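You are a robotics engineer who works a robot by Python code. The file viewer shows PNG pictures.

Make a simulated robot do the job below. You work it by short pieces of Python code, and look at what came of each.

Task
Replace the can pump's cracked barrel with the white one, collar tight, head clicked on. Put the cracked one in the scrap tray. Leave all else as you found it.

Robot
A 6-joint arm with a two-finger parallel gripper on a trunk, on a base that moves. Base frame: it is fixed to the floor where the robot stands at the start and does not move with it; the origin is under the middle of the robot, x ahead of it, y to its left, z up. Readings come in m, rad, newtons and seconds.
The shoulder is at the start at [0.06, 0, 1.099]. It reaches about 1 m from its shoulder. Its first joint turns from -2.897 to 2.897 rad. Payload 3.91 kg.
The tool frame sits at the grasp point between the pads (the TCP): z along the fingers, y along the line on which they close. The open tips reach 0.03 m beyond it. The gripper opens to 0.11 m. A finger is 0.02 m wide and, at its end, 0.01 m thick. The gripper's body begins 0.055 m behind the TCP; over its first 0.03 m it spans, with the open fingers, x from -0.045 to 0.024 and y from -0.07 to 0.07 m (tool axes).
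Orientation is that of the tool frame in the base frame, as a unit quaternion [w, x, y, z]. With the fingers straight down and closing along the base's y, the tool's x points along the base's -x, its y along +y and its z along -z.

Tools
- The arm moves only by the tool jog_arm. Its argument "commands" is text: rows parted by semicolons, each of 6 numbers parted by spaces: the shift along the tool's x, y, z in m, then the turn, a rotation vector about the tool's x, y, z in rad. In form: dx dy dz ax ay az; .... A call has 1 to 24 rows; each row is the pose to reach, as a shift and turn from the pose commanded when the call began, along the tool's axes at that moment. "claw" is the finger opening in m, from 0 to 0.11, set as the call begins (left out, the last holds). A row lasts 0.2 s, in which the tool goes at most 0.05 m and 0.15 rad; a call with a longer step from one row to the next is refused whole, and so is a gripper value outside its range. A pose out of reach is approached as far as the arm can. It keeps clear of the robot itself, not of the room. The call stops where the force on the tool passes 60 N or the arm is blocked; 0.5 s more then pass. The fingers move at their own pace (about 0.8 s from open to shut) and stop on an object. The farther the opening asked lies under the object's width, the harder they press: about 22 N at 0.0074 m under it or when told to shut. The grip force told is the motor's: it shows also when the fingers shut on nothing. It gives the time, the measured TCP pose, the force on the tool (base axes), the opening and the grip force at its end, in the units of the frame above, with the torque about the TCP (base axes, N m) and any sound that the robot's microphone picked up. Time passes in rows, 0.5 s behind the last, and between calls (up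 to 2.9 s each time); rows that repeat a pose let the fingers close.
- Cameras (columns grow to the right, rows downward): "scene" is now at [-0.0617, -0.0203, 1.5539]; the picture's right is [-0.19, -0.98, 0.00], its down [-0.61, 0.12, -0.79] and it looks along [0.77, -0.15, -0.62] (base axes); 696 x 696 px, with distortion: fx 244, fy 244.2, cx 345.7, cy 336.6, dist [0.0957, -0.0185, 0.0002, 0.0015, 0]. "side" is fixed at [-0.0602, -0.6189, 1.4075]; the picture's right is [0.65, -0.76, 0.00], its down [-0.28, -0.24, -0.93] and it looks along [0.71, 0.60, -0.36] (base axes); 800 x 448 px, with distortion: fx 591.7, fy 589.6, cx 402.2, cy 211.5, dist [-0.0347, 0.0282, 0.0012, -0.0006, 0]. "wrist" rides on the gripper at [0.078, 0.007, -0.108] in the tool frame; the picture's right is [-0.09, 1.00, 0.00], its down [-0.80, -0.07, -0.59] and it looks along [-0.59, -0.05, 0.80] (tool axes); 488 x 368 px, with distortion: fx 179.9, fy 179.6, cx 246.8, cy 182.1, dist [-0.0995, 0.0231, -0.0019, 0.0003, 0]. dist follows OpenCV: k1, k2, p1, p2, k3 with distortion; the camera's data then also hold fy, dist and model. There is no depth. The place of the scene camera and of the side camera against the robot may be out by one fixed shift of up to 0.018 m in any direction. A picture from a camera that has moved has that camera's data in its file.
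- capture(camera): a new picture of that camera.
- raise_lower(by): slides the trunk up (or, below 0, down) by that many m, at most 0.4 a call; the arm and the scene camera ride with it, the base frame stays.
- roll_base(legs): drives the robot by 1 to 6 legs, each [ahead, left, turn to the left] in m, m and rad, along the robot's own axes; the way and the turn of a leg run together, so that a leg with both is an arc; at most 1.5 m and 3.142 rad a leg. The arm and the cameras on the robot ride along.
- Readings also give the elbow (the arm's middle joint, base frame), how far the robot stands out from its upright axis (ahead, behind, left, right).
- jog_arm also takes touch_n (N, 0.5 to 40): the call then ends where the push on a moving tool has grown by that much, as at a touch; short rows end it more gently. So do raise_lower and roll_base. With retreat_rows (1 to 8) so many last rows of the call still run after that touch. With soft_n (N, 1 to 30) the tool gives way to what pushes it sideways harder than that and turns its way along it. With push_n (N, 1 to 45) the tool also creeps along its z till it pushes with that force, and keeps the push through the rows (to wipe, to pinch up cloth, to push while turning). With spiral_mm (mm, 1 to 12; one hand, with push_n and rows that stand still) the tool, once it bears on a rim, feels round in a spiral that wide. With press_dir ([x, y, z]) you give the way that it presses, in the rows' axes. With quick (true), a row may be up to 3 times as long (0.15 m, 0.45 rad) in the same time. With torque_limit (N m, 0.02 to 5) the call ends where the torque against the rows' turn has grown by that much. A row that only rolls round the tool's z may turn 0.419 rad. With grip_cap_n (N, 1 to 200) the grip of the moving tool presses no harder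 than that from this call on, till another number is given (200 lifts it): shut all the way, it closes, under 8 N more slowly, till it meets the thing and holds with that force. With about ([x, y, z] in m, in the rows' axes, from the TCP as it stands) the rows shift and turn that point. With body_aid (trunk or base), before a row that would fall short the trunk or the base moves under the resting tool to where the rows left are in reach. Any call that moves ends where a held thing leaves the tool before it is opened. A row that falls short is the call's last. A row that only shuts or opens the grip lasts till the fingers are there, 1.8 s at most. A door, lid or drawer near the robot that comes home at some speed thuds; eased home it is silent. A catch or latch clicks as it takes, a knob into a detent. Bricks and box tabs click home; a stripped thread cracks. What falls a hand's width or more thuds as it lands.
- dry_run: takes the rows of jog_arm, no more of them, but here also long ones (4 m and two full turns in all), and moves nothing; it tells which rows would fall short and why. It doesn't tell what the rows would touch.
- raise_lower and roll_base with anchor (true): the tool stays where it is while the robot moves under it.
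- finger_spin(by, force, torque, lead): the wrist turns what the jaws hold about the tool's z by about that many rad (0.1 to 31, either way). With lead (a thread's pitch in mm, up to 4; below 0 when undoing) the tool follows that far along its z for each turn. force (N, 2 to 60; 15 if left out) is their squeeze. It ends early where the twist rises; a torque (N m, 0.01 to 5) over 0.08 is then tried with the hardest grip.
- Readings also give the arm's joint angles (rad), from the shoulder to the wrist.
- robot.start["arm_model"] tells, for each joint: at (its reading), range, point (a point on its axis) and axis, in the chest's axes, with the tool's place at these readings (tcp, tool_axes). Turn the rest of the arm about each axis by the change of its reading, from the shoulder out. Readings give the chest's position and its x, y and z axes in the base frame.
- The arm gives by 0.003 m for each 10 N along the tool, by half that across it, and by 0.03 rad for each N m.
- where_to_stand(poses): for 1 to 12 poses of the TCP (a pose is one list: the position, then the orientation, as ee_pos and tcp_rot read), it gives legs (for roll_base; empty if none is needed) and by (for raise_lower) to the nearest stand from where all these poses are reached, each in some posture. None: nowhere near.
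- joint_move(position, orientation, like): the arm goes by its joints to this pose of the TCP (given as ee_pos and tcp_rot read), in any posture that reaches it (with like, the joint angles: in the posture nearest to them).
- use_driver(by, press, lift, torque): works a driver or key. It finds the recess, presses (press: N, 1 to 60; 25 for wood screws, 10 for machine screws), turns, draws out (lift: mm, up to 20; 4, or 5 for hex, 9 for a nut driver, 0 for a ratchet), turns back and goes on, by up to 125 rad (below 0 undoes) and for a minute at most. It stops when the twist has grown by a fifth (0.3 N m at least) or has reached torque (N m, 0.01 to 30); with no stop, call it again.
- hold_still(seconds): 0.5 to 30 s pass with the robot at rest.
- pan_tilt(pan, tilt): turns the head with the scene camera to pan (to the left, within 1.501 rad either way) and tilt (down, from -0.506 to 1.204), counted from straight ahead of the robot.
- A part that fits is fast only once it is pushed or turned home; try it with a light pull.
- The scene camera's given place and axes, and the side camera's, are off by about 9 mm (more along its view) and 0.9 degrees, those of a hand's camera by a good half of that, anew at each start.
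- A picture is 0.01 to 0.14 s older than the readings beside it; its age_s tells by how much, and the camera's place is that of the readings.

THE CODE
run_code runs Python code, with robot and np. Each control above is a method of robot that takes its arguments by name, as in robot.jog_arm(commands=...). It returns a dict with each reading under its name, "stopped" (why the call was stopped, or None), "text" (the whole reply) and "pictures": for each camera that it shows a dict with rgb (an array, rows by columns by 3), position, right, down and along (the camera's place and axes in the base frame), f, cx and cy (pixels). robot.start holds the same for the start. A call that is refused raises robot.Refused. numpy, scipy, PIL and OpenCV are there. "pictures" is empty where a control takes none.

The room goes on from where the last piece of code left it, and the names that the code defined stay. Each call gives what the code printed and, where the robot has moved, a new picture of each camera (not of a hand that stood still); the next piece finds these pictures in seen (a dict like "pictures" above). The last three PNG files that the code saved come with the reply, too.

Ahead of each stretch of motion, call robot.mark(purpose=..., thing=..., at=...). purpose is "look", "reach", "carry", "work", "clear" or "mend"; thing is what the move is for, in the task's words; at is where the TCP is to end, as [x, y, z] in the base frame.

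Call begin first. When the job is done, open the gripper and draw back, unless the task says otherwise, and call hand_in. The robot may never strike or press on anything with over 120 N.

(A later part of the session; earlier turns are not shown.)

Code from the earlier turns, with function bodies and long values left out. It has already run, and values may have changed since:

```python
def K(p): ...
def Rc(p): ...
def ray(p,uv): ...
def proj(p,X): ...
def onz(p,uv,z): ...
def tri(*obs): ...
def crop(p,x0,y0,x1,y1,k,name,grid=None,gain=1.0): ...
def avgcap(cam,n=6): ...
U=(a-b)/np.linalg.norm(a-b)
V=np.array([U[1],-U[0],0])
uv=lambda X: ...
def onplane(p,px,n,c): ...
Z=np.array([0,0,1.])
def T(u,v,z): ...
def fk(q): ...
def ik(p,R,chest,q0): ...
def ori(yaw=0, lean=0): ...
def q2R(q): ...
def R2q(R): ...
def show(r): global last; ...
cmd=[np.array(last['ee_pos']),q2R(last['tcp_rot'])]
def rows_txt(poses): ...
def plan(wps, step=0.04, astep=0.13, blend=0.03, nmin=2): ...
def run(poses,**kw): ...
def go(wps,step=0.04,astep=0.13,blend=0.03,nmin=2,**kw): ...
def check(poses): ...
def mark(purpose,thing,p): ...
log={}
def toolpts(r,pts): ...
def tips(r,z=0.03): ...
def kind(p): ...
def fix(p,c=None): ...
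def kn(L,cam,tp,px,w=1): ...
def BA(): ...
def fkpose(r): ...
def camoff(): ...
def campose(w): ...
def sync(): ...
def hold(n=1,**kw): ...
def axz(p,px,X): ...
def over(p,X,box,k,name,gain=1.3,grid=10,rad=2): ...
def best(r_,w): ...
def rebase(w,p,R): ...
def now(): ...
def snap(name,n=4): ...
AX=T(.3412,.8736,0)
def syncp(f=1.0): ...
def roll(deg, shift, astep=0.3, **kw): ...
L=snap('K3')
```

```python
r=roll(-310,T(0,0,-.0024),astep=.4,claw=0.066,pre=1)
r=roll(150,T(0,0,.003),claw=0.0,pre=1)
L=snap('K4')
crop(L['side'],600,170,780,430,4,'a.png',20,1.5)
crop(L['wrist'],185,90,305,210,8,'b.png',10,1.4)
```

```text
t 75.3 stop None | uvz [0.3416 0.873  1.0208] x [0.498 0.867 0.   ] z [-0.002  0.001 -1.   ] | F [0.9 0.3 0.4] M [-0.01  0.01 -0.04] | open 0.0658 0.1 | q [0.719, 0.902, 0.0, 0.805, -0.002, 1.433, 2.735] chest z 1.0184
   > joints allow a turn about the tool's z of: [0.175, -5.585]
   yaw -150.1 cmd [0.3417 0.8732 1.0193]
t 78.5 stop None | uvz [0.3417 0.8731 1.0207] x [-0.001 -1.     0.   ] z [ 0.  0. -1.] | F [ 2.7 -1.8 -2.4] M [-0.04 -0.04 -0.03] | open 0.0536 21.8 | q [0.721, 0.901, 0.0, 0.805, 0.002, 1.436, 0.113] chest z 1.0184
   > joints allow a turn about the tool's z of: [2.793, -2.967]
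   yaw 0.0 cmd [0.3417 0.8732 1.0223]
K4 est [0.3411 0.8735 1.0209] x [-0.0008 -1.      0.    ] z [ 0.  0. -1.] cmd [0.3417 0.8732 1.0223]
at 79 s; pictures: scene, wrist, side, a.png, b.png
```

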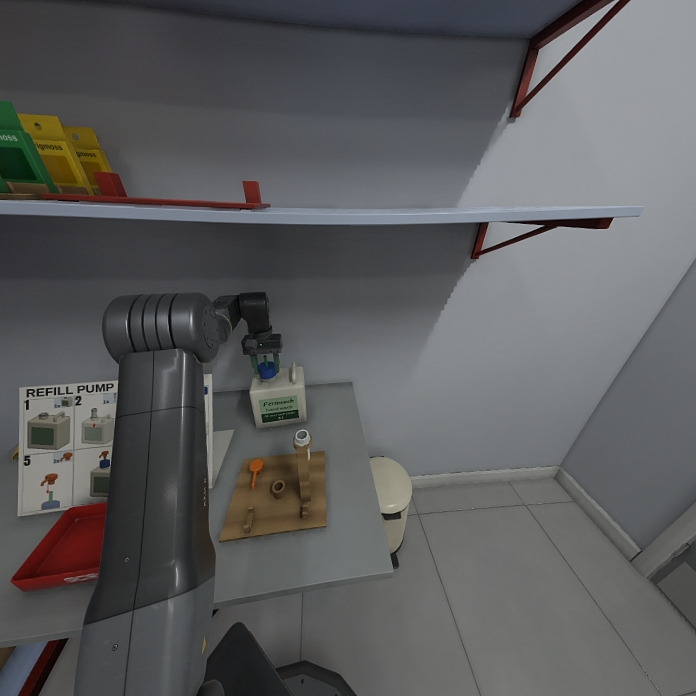

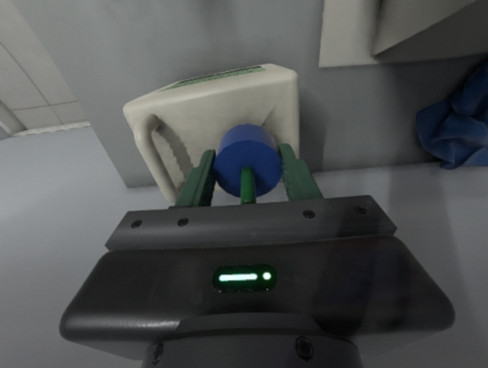

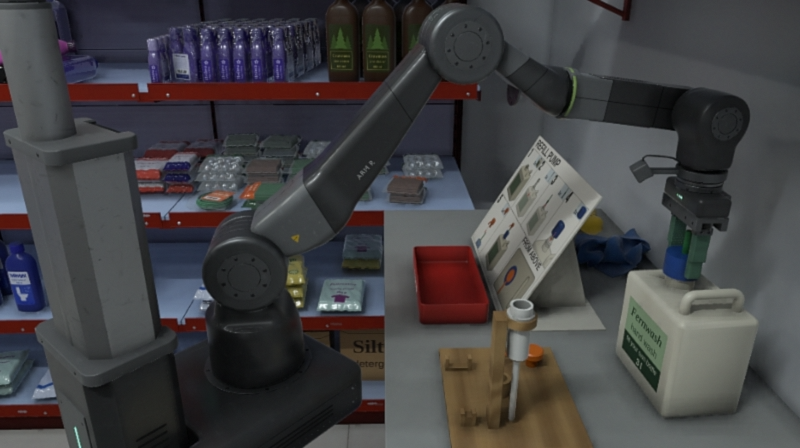

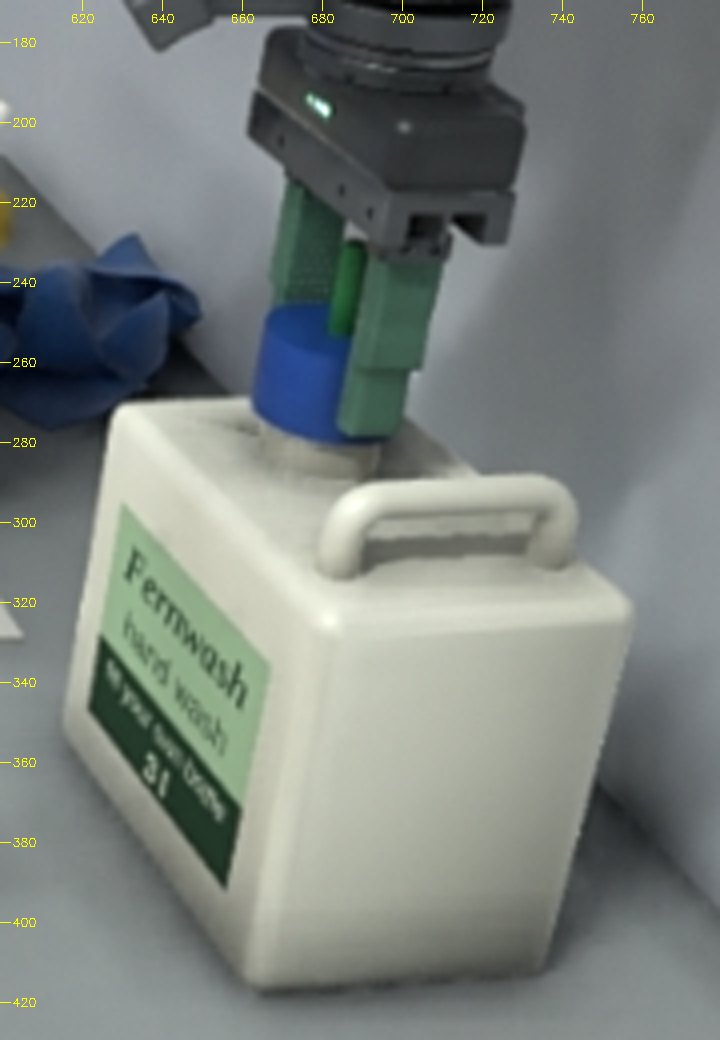

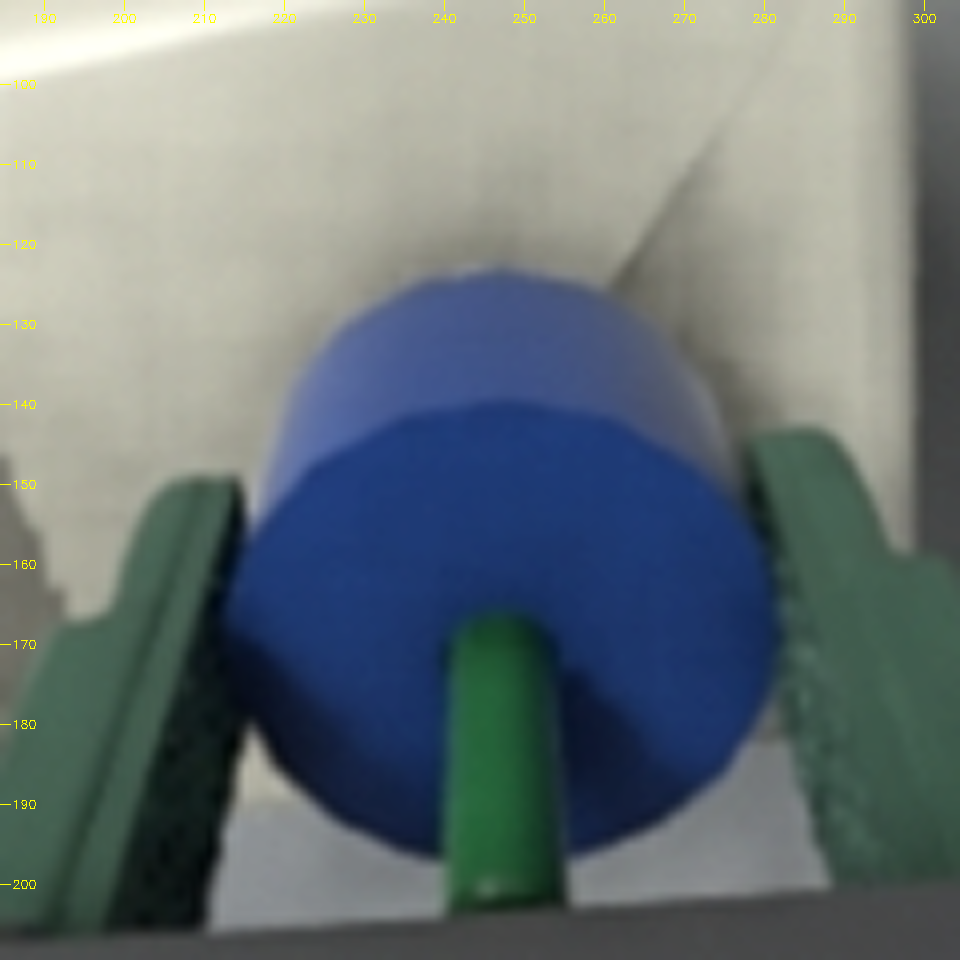

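```python
r=roll(160,T(0,0,.0018))
L=snap('K5')
crop(L['side'],600,170,780,430,4,'a.png',20,1.5)
```

```text
t 81.4 stop None | uvz [0.3406 0.8721 1.0228] x [-0.336  0.942 -0.001] z [-0.002 -0.001 -1.   ] | F [ 0.7  1.6 -6.3] M [-0.03 -0.01 -0.07] | open 0.0536 21.5 | q [0.721, 0.897, 0.0, 0.806, -0.002, 1.435, -2.684] chest z 1.0182
   > joints allow a turn about the tool's z of: [5.585, -0.175]
   yaw 160.4 cmd [0.3417 0.8732 1.0241]
K5 est [0.3403 0.8725 1.0225] x [-0.3359  0.9419 -0.0006] z [-0.0024 -0.0015 -1.    ] cmd [0.3417 0.8732 1.0241]
at 81 s; pictures: scene, wrist, side, a.png
```

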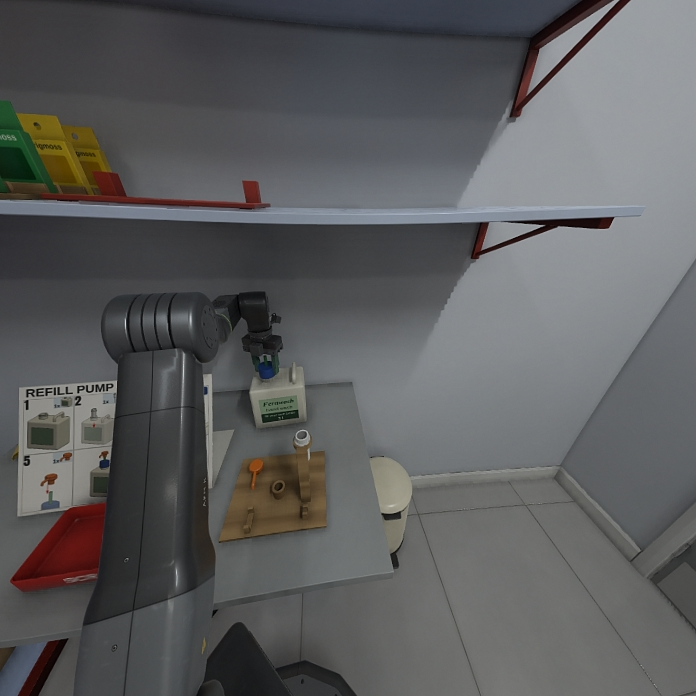

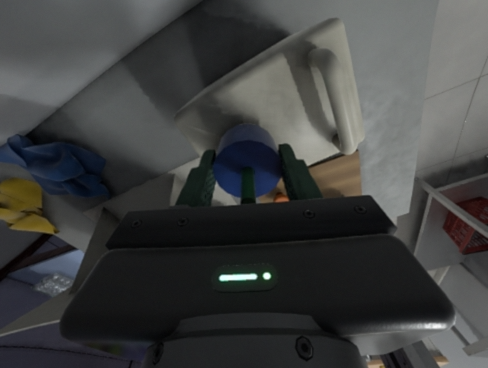

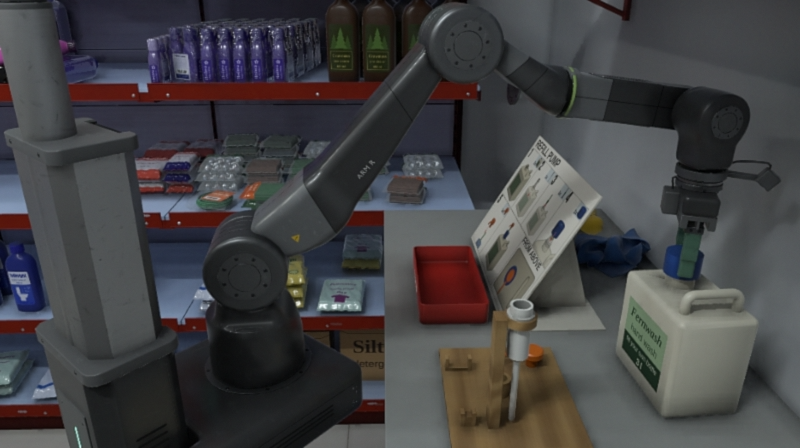

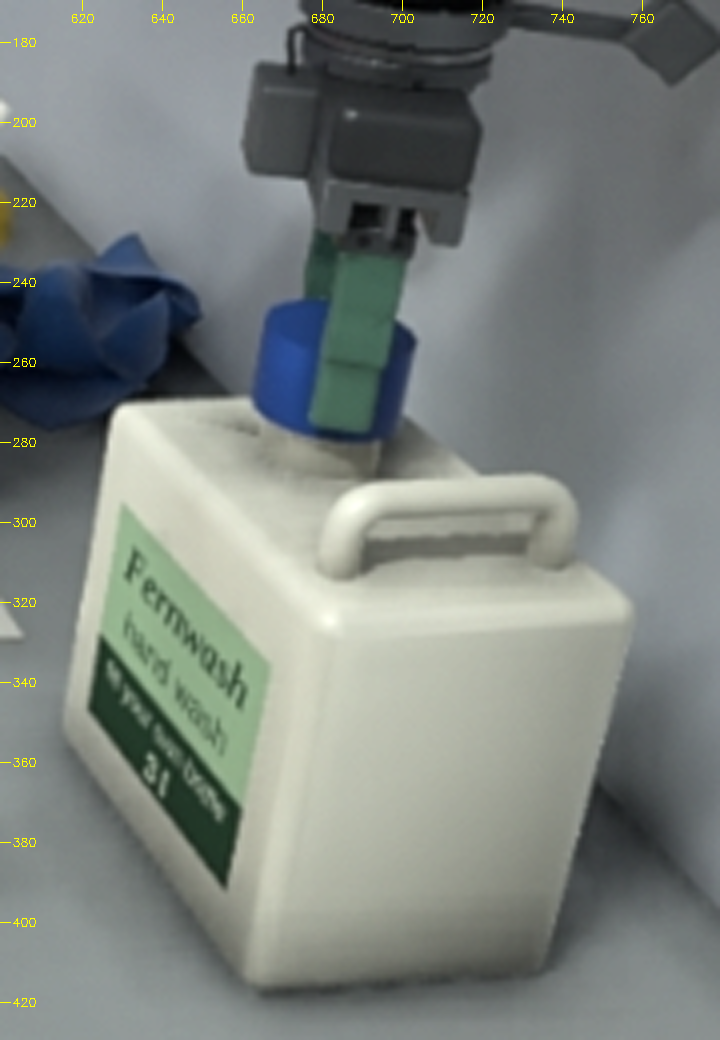

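```python
r=roll(-310,T(0,0,-.0022),astep=.4,claw=0.066,pre=1)
r=roll(170,T(0,0,.0035),claw=0.0,pre=1)
L=snap('K6')
crop(L['side'],600,170,780,430,4,'a.png',20,1.5)
crop(L['wrist'],185,90,305,210,8,'b.png',10,1.4)
```

```text
t 86.3 stop None | uvz [0.3413 0.8736 1.0229] x [ 0.498  0.867 -0.003] z [-0.007  0.001 -1.   ] | F [-0.4  0.4  0.9] M [-0.02  0.04 -0.02] | open 0.066 0.0 | q [0.719, 0.899, 0.0, 0.805, -0.007, 1.435, 2.735] chest z 1.0191
   > joints allow a turn about the tool's z of: [0.175, -5.585]
   yaw -150.1 cmd [0.3417 0.8732 1.0219]
t 89.7 stop None | uvz [0.3409 0.8726 1.0268] x [-0.347 -0.938 -0.002] z [-0.001  0.003 -1.   ] | F [ 0.6 -0.2  0.1] M [ 0.01 -0.01  0.  ] | open 0.0536 22.1 | q [0.719, 0.894, 0.0, 0.803, -0.002, 1.44, -0.237] chest z 1.0191
   > joints allow a turn about the tool's z of: [3.142, -2.618]
   yaw 20.3 cmd [0.3417 0.8732 1.0254]
K6 est [0.3411 0.8728 1.0264] x [-0.3468 -0.9379 -0.0024] z [-0.0005  0.0028 -1.    ] cmd [0.3417 0.8732 1.0254]
at 90 s; pictures: scene, wrist, side, a.png, b.png
```

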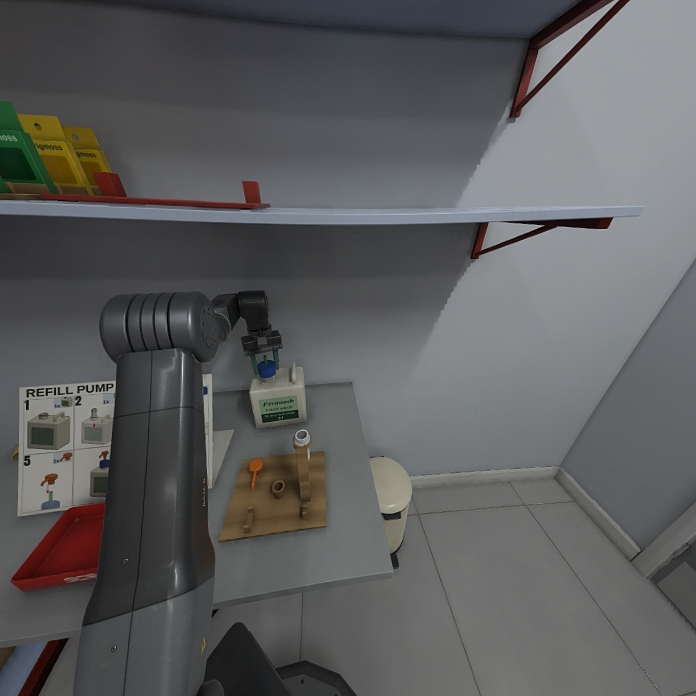

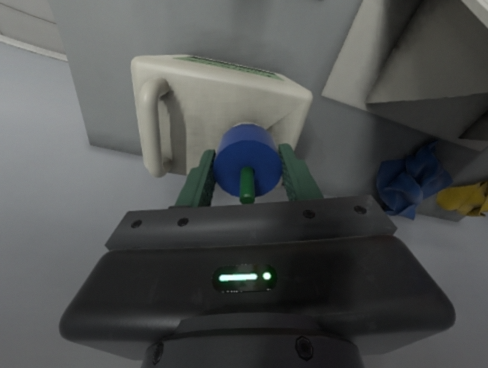

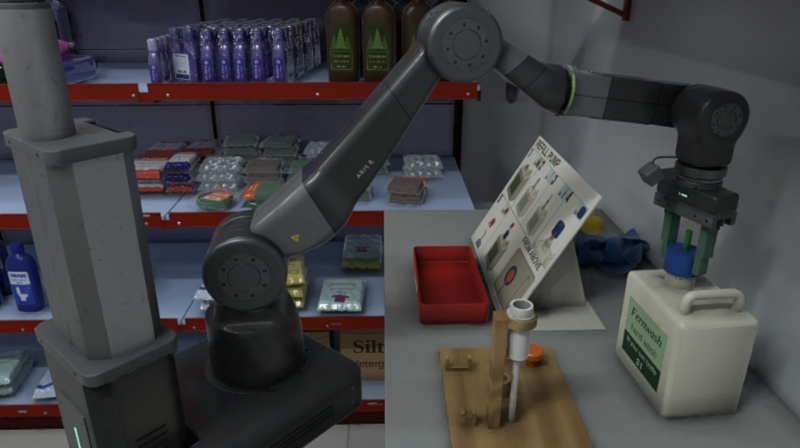

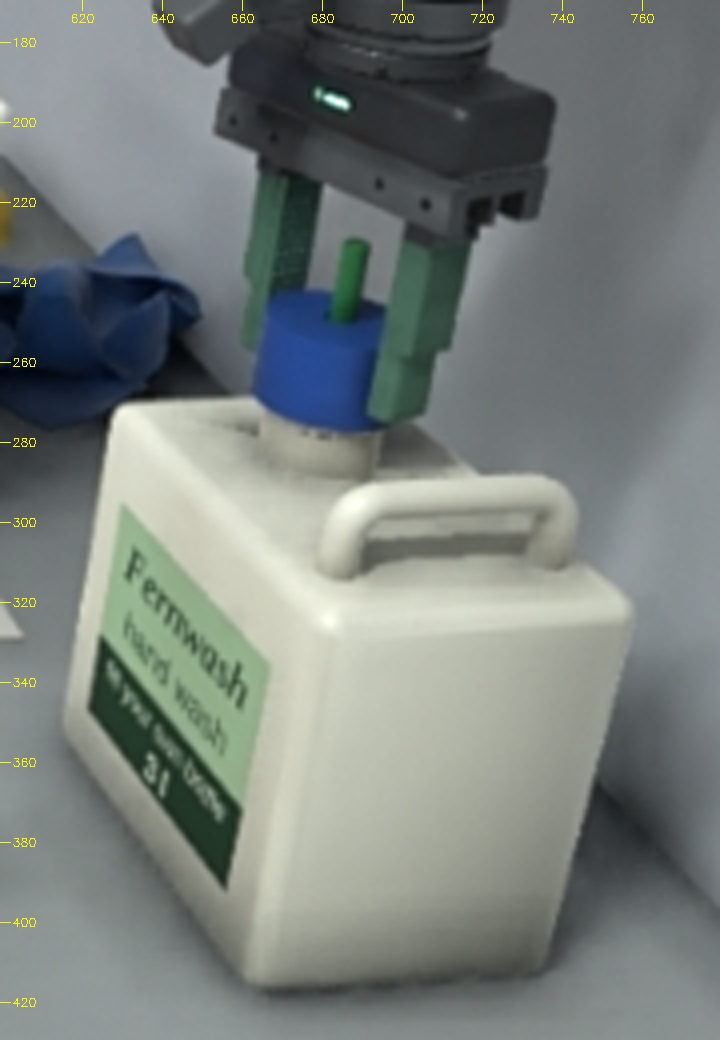

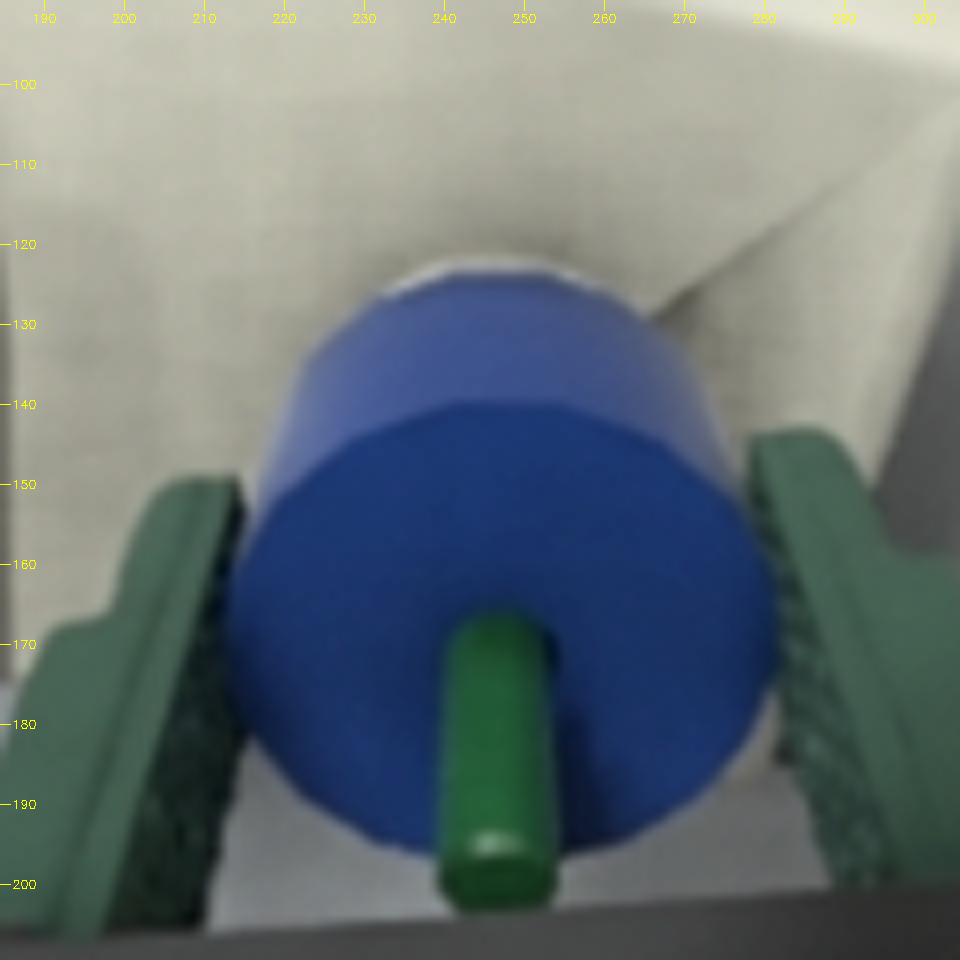

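```python
COL=T(.272,.668,0)
mark('carry','collar',COL+Z*.848)
r=go([(cmd[0]+Z*.04,cmd[1])],step=.01,touch_n=4)
if not r['stopped']:
    r=go([(cmd[0]+Z*.045,cmd[1])],step=.02)
L=snap('M')
crop(L['side'],640,170,750,310,8,'a.png',10,1.5)
crop(L['wrist'],185,90,305,210,8,'b.png',10,1.4)
crop(L['scene'],235,325,305,395,10,'c.png',10,1.3)
```

```text
t 91.8 stop None | uvz [0.3411 0.874  1.068 ] x [-0.343 -0.939 -0.002] z [-0.001  0.003 -1.   ] | F [-0.3 -0.3 -0.7] M [ 0.01 -0.01  0.01] | open 0.0536 22.4 | q [0.721, 0.871, 0.0, 0.731, -0.002, 1.534, -0.236] chest z 1.0191
   > joints allow a turn about the tool's z of: [3.142, -2.618]
   err mm [-0.6  0.8  2.6] rad [-0.0028 -0.0005  0.0012]
t 93.1 stop None | uvz [0.3413 0.8715 1.1105] x [-0.343 -0.939 -0.002] z [-0.001  0.003 -1.   ] | F [-0.6 -0.4 -0.5] M [ 0.01 -0.03 -0.01] | open 0.0536 22.1 | q [0.719, 0.855, 0.0, 0.637, -0.002, 1.644, -0.236] chest z 1.0191
   > joints allow a turn about the tool's z of: [3.142, -2.618]
   err mm [-0.4 -1.7  0.1] rad [-0.0028 -0.0005  0.0012]
M est [0.3409 0.8721 1.1112] x [-0.3431 -0.9393 -0.0024] z [-0.0005  0.0028 -1.    ] cmd [0.3417 0.8732 1.1104]
at 93 s; pictures: scene, wrist, side, a.png, b.png, c.png
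```

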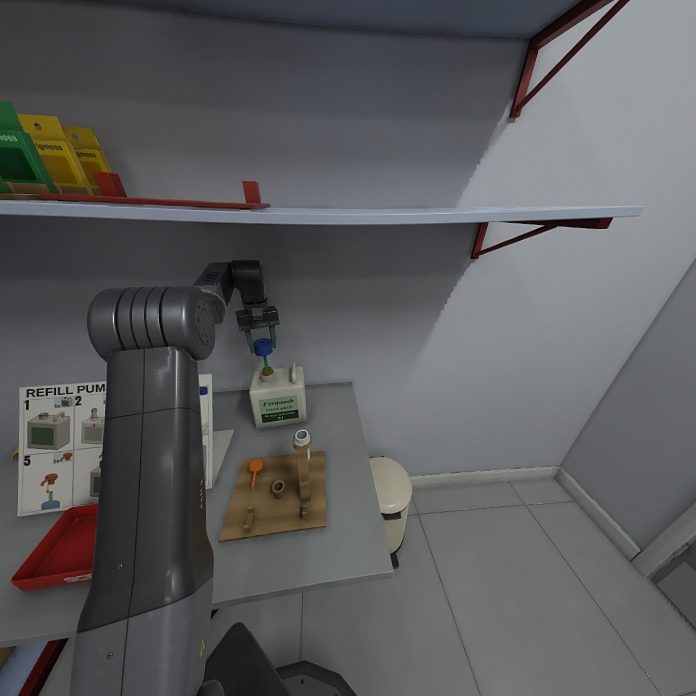

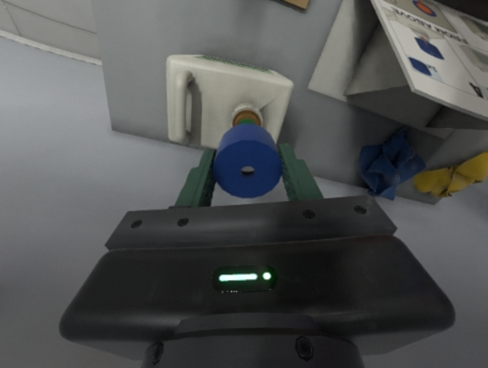

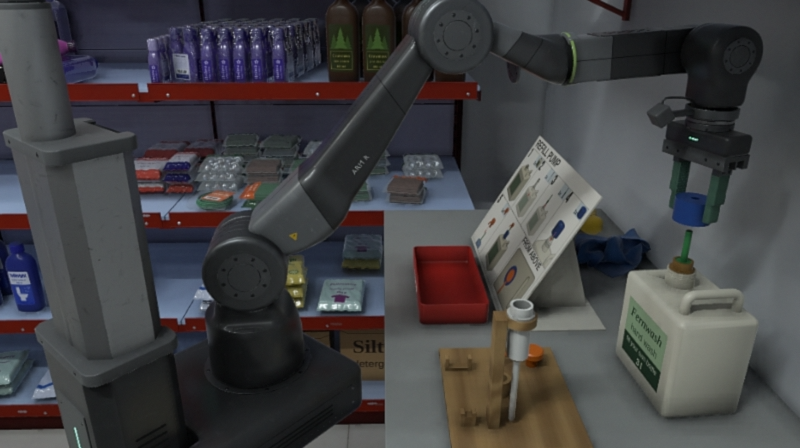

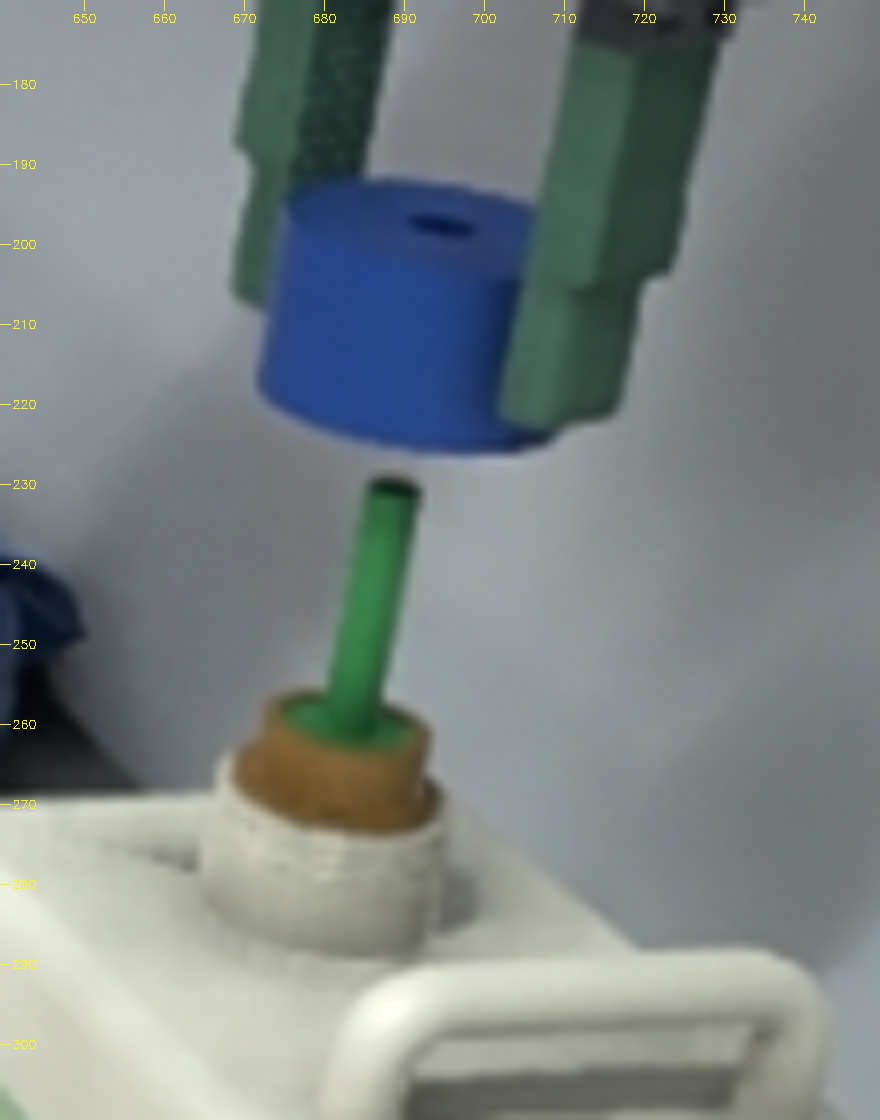

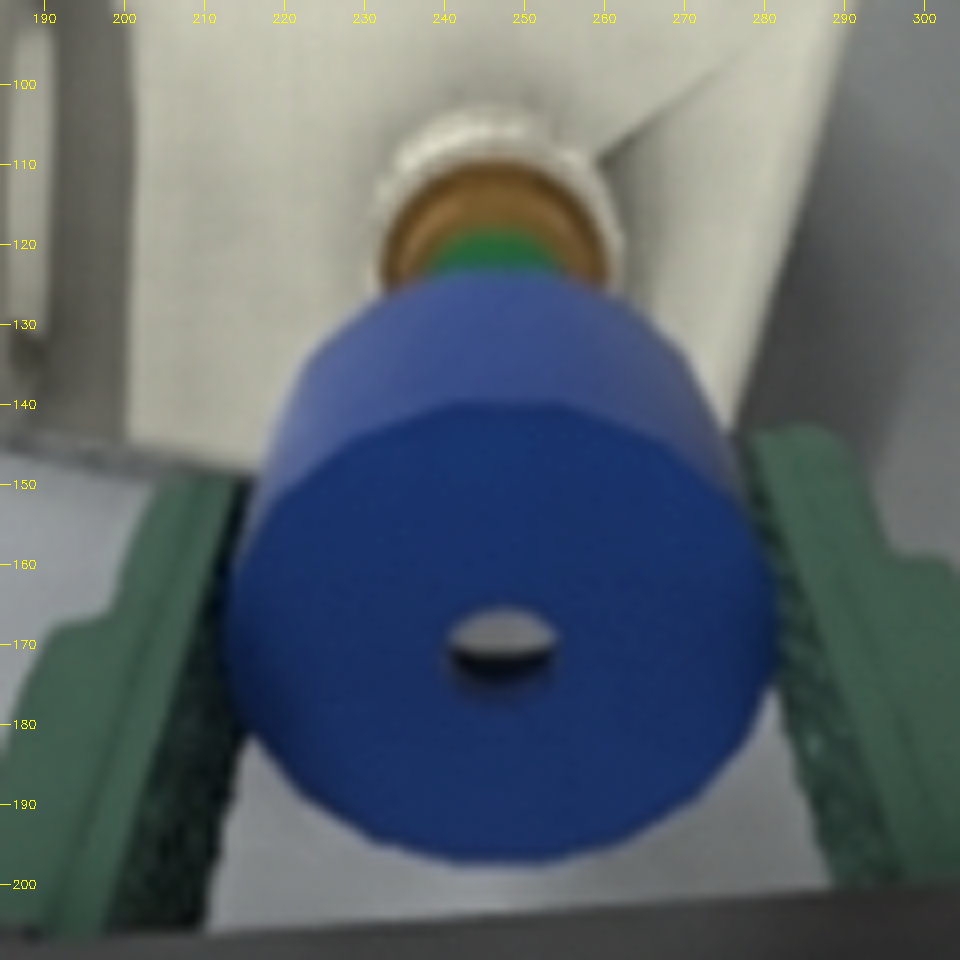

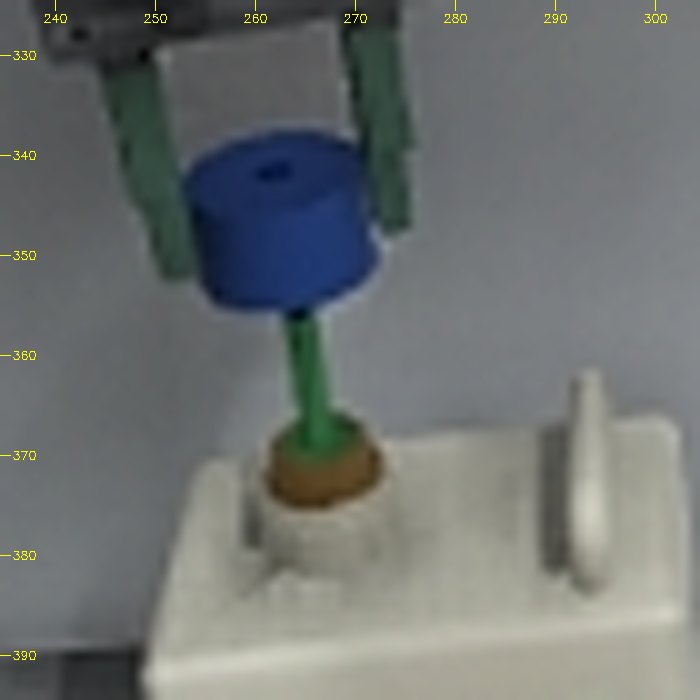

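```python
Ls=log['M']['side']
for n_,px in dict(coltop=(694.7,197.7),colbot=(690.7,219.3),stem=(688.8,230.3),barreltop=(682.9,259.8),flangetop=(681.7,266.5),necktop=(681.2,268.5)).items(): print(n_,axz(Ls,px,AX))
r=go([(T(.32,.775,1.11),ori(8)),(T(.278,.695,.99),ori(0)),(COL+V*.004+Z*.90,ori(0)),(COL+Z*.86,ori(0))],blend=.04,step=.035)
r=go([(COL+Z*.840,ori(0))],step=.003,touch_n=2.5)
L=snap('colplace')
crop(L['side'],485,290,615,430,6,'a.png',10,1.6)
crop(L['wrist'],185,90,305,210,8,'b.png',10,1.4)
```

```text
coltop [0.3417 0.8728 1.1057]
colbot [0.3415 0.873  1.0712]
stem [0.3413 0.8733 1.0533]
barreltop [0.3414 0.8732 1.0038]
flangetop [0.3413 0.8734 0.9923]
necktop [0.3414 0.8733 0.9888]
t 96.1 stop None | uvz [0.2697 0.668  0.8605] x [-0.003 -1.    -0.001] z [-0.002  0.001 -1.   ] | F [-0.9 -0.2 -0.3] M [-0.01 -0.01 -0.01] | open 0.0536 21.5 | q [0.824, 0.744, 0.0, 1.677, -0.003, 0.717, 0.012] chest z 1.0187
   > joints allow a turn about the tool's z of: [2.967, -2.967]
   err mm [-2.3  0.   0.5] rad [-0.0008 -0.0018  0.0026]
t 98.2 stop stopped in row 8: the force on the tool changed by as much as was asked; the commanded pose now lies on the row's line, as far along as the tool got | uvz [0.2706 0.6671 0.847 ] x [-0.003 -1.    -0.001] z [-0.002  0.001 -1.   ] | F [-0.8 -0.9 -1.1] M [-0.04 -0.02  0.03] | open 0.0536 21.7 | q [0.824, 0.771, 0.0, 1.681, -0.003, 0.688, 0.012] chest z 1.0187
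   > joints allow a turn about the tool's z of: [2.967, -2.967]
   > stopped in row 8: the force on the tool changed by as much as was asked; the commanded pose now lies on the row's line, as far along as the tool got
colplace est [0.2702 0.6686 0.8473] x [-0.0026 -1.     -0.0008] z [-0.0018  0.0008 -1.    ] cmd [0.2702 0.6686 0.8473]
at 98 s; pictures: scene, wrist, side, a.png, b.png
```

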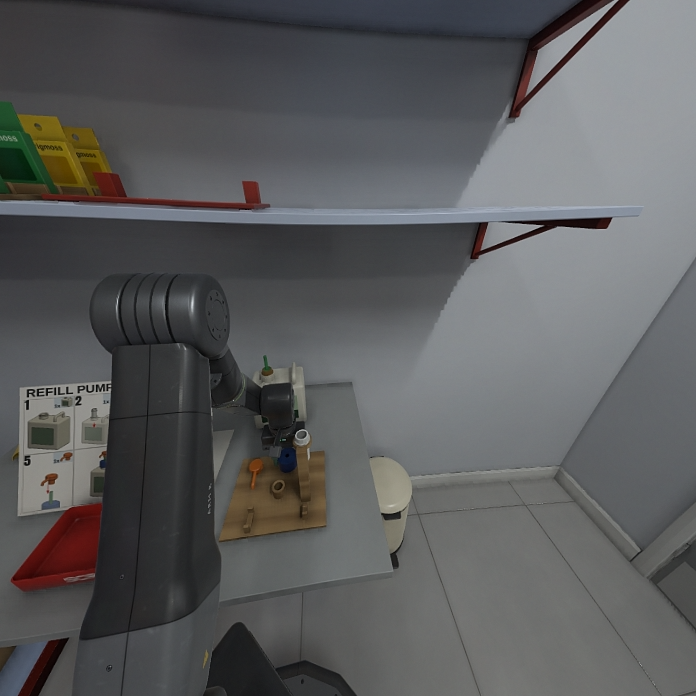

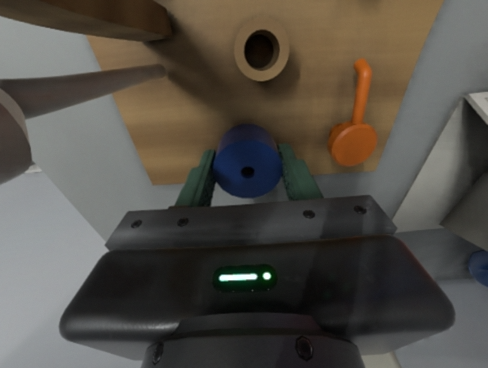

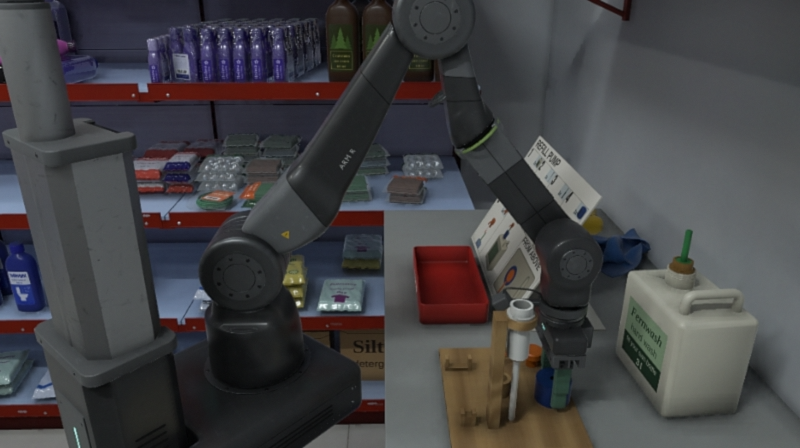

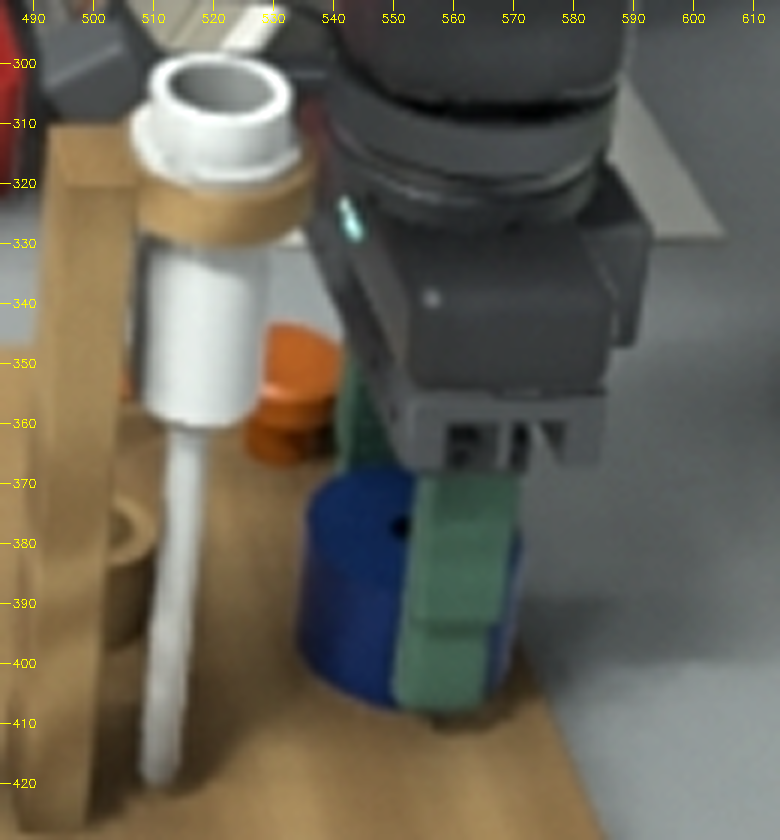

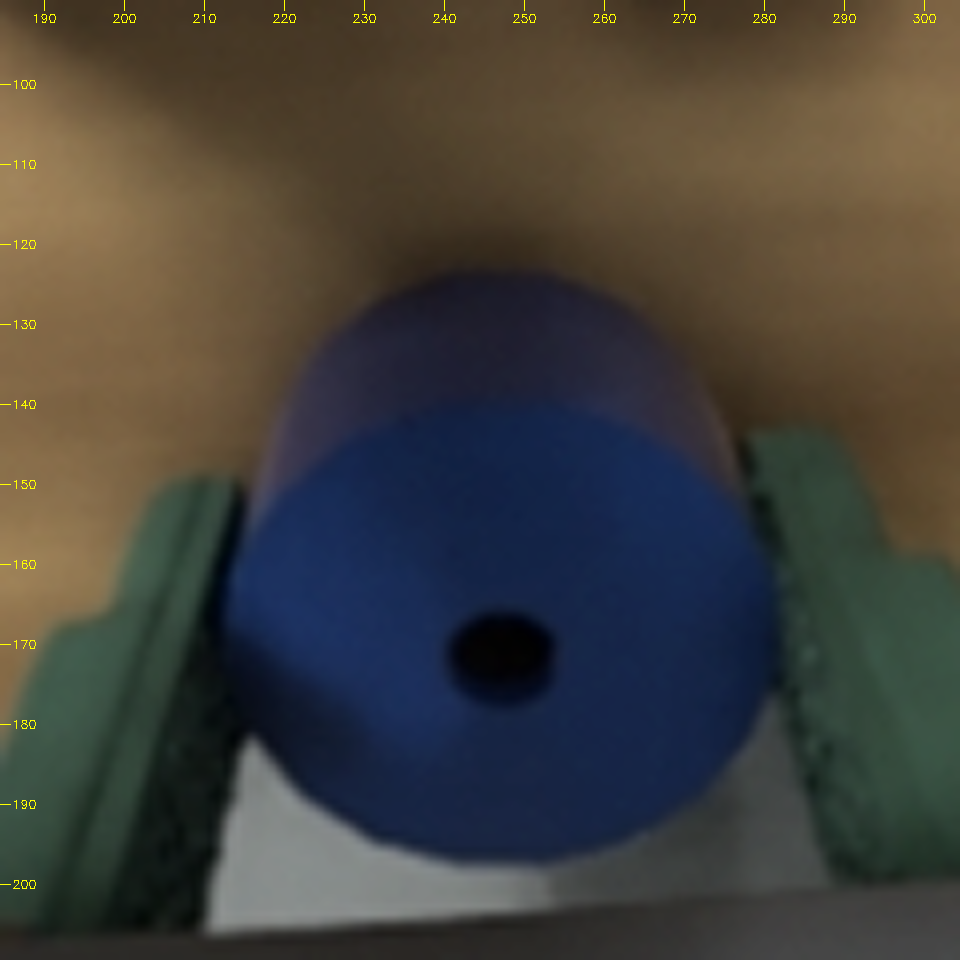

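```python
from scipy.ndimage import map_coordinates, gaussian_filter
from scipy.optimize import minimize
def circ(c,r,n=72,a0=0,a1=360):
    a=np.radians(np.linspace(a0,a1,n,endpoint=False));return c+r*(np.outer(np.cos(a),U)+np.outer(np.sin(a),V))
def fitcirc(p,c,r,sign,chan=None,a0=0,a1=360,fixr=False,d=0.0005):
    g=p['rgb'].astype(float);g=gaussian_filter(g.mean(2) if chan is None else g@np.array(chan),0.6);pf=fix(p)
    def f(x):
        cc=c+T(x[0],x[1],0)*.001;rr=r+(0 if fixr else x[2]*.001)
        a=proj(pf,circ(cc,rr+d,72,a0,a1));b=proj(pf,circ(cc,rr-d,72,a0,a1))
        e=sign*(map_coordinates(g,b.T[::-1],order=3)-map_coordinates(g,a.T[::-1],order=3))
        return -np.mean(np.sign(e)*np.sqrt(np.abs(e)+1))
    o=min((minimize(f,x0,method='Nelder-Mead',options=dict(initial_simplex=np.array(x0)+np.r_[np.zeros((1,3)),np.eye(3)],xatol=.02,fatol=1e-3)) for x0 in([0,0,0],[-1,-1,0],[1,1,-1])),key=lambda o:o.fun)
    return c+T(o.x[0],o.x[1],0)*.001,r+(0 if fixr else o.x[2]*.001),-o.fun
for n_ in ('G3','colplace'):
    for z_ in (0.832,0.836):
        c_,r_,q_=fitcirc(log[n_]['wrist'],T(.2845,.592,z_),.0095,-1);print(n_,uv(c_),r_,q_)
mark('clear','collar',cmd[0]+Z*.05)
r=run([(cmd[0].copy(),cmd[1].copy())]+plan([(cmd[0]+T(0,.002,.05),cmd[1])],step=.025),claw=0.068)
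LP=12
PG=AX+Z*1.040-ori(0,LP)[:,2]*0.017   # pads' middle 13 mm under the stem's top
mark('reach','plunger',PG)
r=go([(T(.28,.70,1.0),ori(0,3)),(T(.325,.80,1.115),ori(0,LP)),(PG+T(0,-.004,.05),ori(0,LP)),(PG+Z*.018,ori(0,LP))],claw=0.035,blend=.03,step=.035)
L=snap('N')
X=[AX+Z*1.053,AX+Z*1.004]
over(fix(L['side']),np.r_[tips(L['r'])[:10],X],(640,170,750,320),7,'a.png',1.6,10)
over(fix(L['wrist']),np.r_[tips(L['r']),X],(185,90,305,210),8,'b.png',1.2,10)
```

```text
G3 [0.2842 0.5917 0.832 ] 0.01021841690503364 6.6525431790060985
G3 [0.2866 0.5913 0.836 ] 0.009897781630205379 6.735733435104043
colplace [0.2847 0.592  0.832 ] 0.010217870300600269 6.830059595983501
colplace [0.2845 0.592  0.836 ] 0.00988747597337038 6.905996952194253
t 100.5 stop None | uvz [0.2708 0.6701 0.8961] x [-0.003 -1.    -0.001] z [-0.002  0.001 -1.   ] | F [-0.  -0.7  1. ] M [-0.01  0.01  0.01] | open 0.0685 0.0 | q [0.822, 0.675, 0.0, 1.656, -0.003, 0.81, 0.012] chest z 1.0187
   > joints allow a turn about the tool's z of: [2.967, -2.967]
   err mm [ 0.5 -0.5 -1.2] rad [0. 0. 0.]
t 103.5 stop None | uvz [0.3417 0.87   1.0731] x [-0.002 -0.978 -0.207] z [ 0.001  0.207 -0.978] | F [-0.3  0.4  0.2] M [0.   0.01 0.  ] | open 0.0354 0.0 | q [0.712, 0.754, 0.0, 0.937, -0.028, 1.241, 0.129] chest z 1.0187
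   > joints allow a turn about the tool's z of: [2.793, -3.142]
   err mm [ 0.5 -0.1 -1.5] rad [0.0013 0.0002 0.0022]
N est [0.3412 0.8702 1.0733] x [-0.0021 -0.9784 -0.2067] z [ 0.0007  0.2067 -0.9784] cmd [0.3412 0.8701 1.0746]
at 103 s; pictures: scene, wrist, side, a.png, b.png
```

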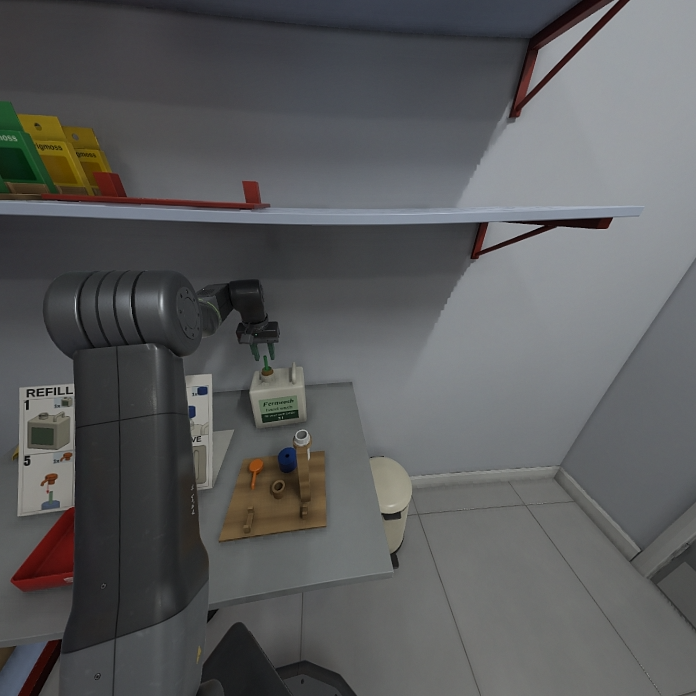

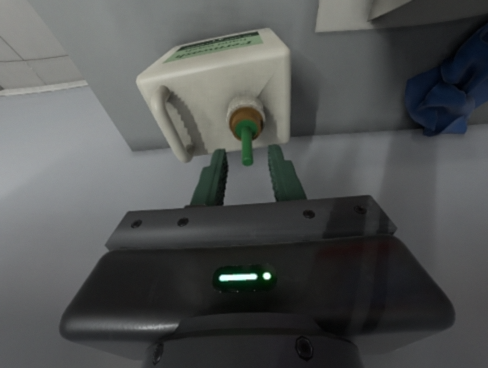

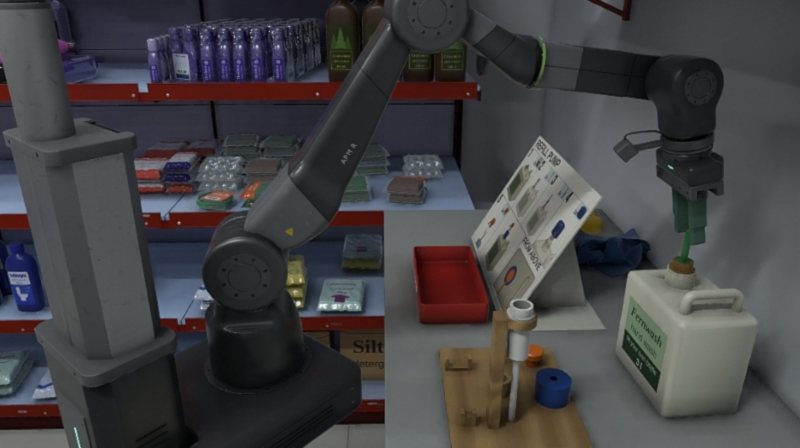

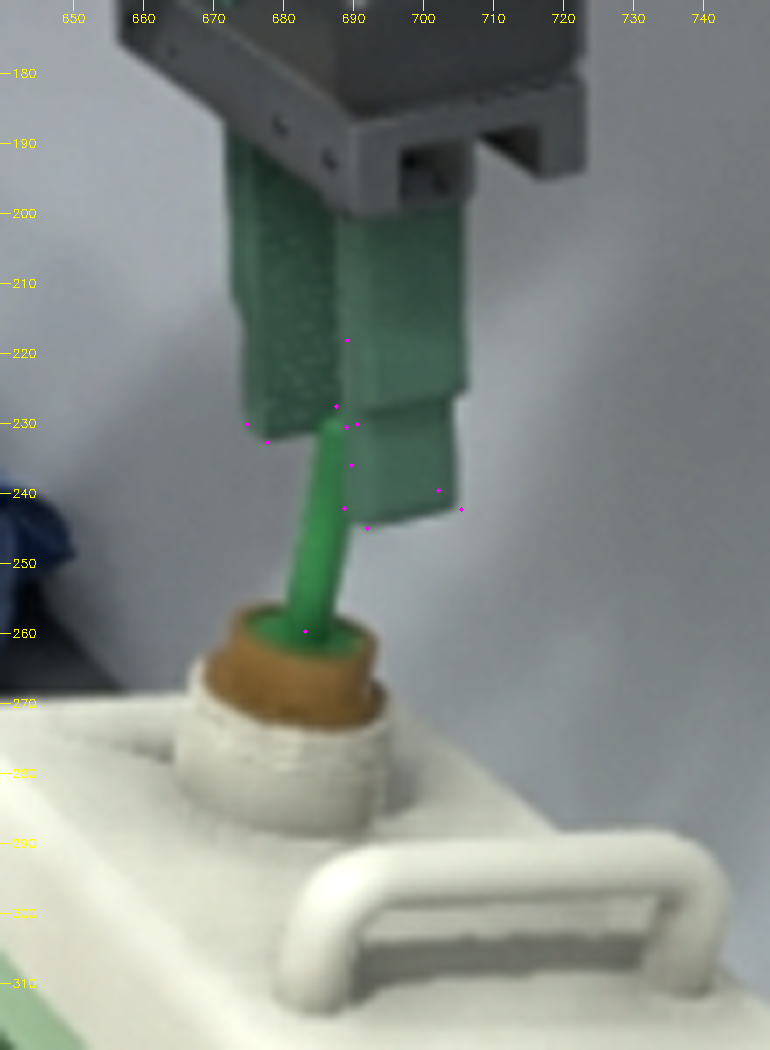

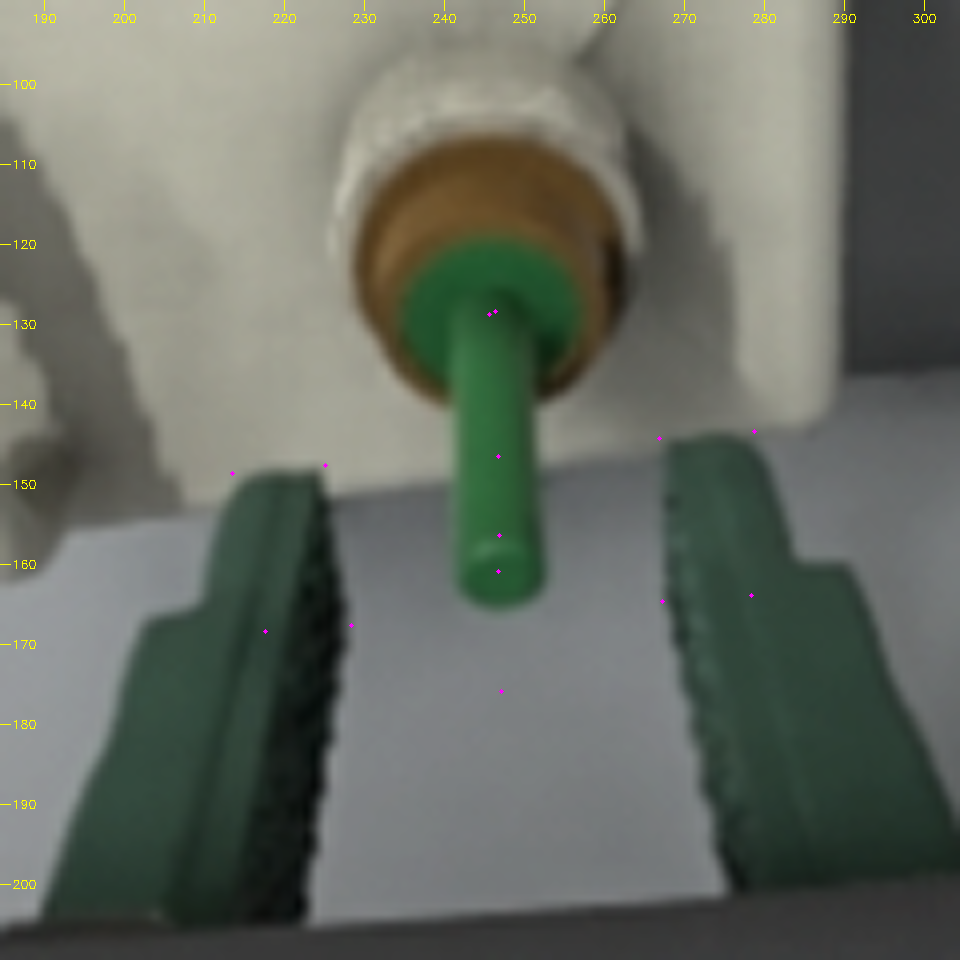

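```python
r=go([(PG,ori(0,LP))],step=.008)
r=hold(1,claw=0.0)
L=snap('plgrip')
CUP=T(.2846,.5918,0)
mark('carry','plunger',CUP+Z*.93)
r=go([(cmd[0]+Z*.04,cmd[1])],step=.008,touch_n=8)
L=snap('O')
crop(L['side'],640,160,750,310,7,'a.png',10,1.6)
crop(L['wrist'],185,80,305,200,8,'b.png',10,1.3)
```

```text
t 105.3 stop None | uvz [0.3402 0.869  1.0571] x [-0.002 -0.978 -0.209] z [-0.     0.209 -0.978] | F [ 0.5  0.8 -0.1] M [ 0.04  0.03 -0.02] | open 0.0354 0.1 | q [0.71, 0.766, 0.0, 0.969, -0.028, 1.199, 0.131] chest z 1.0187
   > joints allow a turn about the tool's z of: [2.793, -3.142]
   err mm [-1.  -1.   0.5] rad [-0.0014 -0.0008  0.0021]
t 106.3 stop None | uvz [0.3404 0.8696 1.057 ] x [-0.002 -0.979 -0.206] z [ 0.002  0.206 -0.979] | F [ 0.3 -0.2 -0.1] M [ 0.01  0.03 -0.02] | open 0.0089 21.9 | q [0.71, 0.768, 0.0, 0.965, -0.028, 1.201, 0.131] chest z 1.0187
   > mean force: [0.07, 0.06, 0.34]
   > joints allow a turn about the tool's z of: [2.793, -3.142]
   err mm [-0.8 -0.5  0.4] rad [0.0021 0.002  0.0024]
plgrip est [0.3411 0.8703 1.0561] x [-0.0019 -0.9786 -0.2059] z [ 0.0025  0.2059 -0.9786] cmd [0.3412 0.8701 1.0566]
t 108.4 stop None | uvz [0.3411 0.8686 1.0968] x [-0.002 -0.978 -0.207] z [ 0.001  0.207 -0.978] | F [ 0.3 -0.2 -0.1] M [ 0.    0.   -0.01] | open 0.0089 22.1 | q [0.71, 0.744, 0.0, 0.892, -0.028, 1.299, 0.129] chest z 1.0187
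   > joints allow a turn about the tool's z of: [2.793, -3.142]
   err mm [-0.1 -1.4  0.2] rad [0.0013 0.0002 0.0022]
O est [0.3409 0.8702 1.096 ] x [-0.0021 -0.9784 -0.2067] z [ 0.0007  0.2067 -0.9784] cmd [0.3412 0.8701 1.0966]
at 108 s; pictures: scene, wrist, side, a.png, b.png
```

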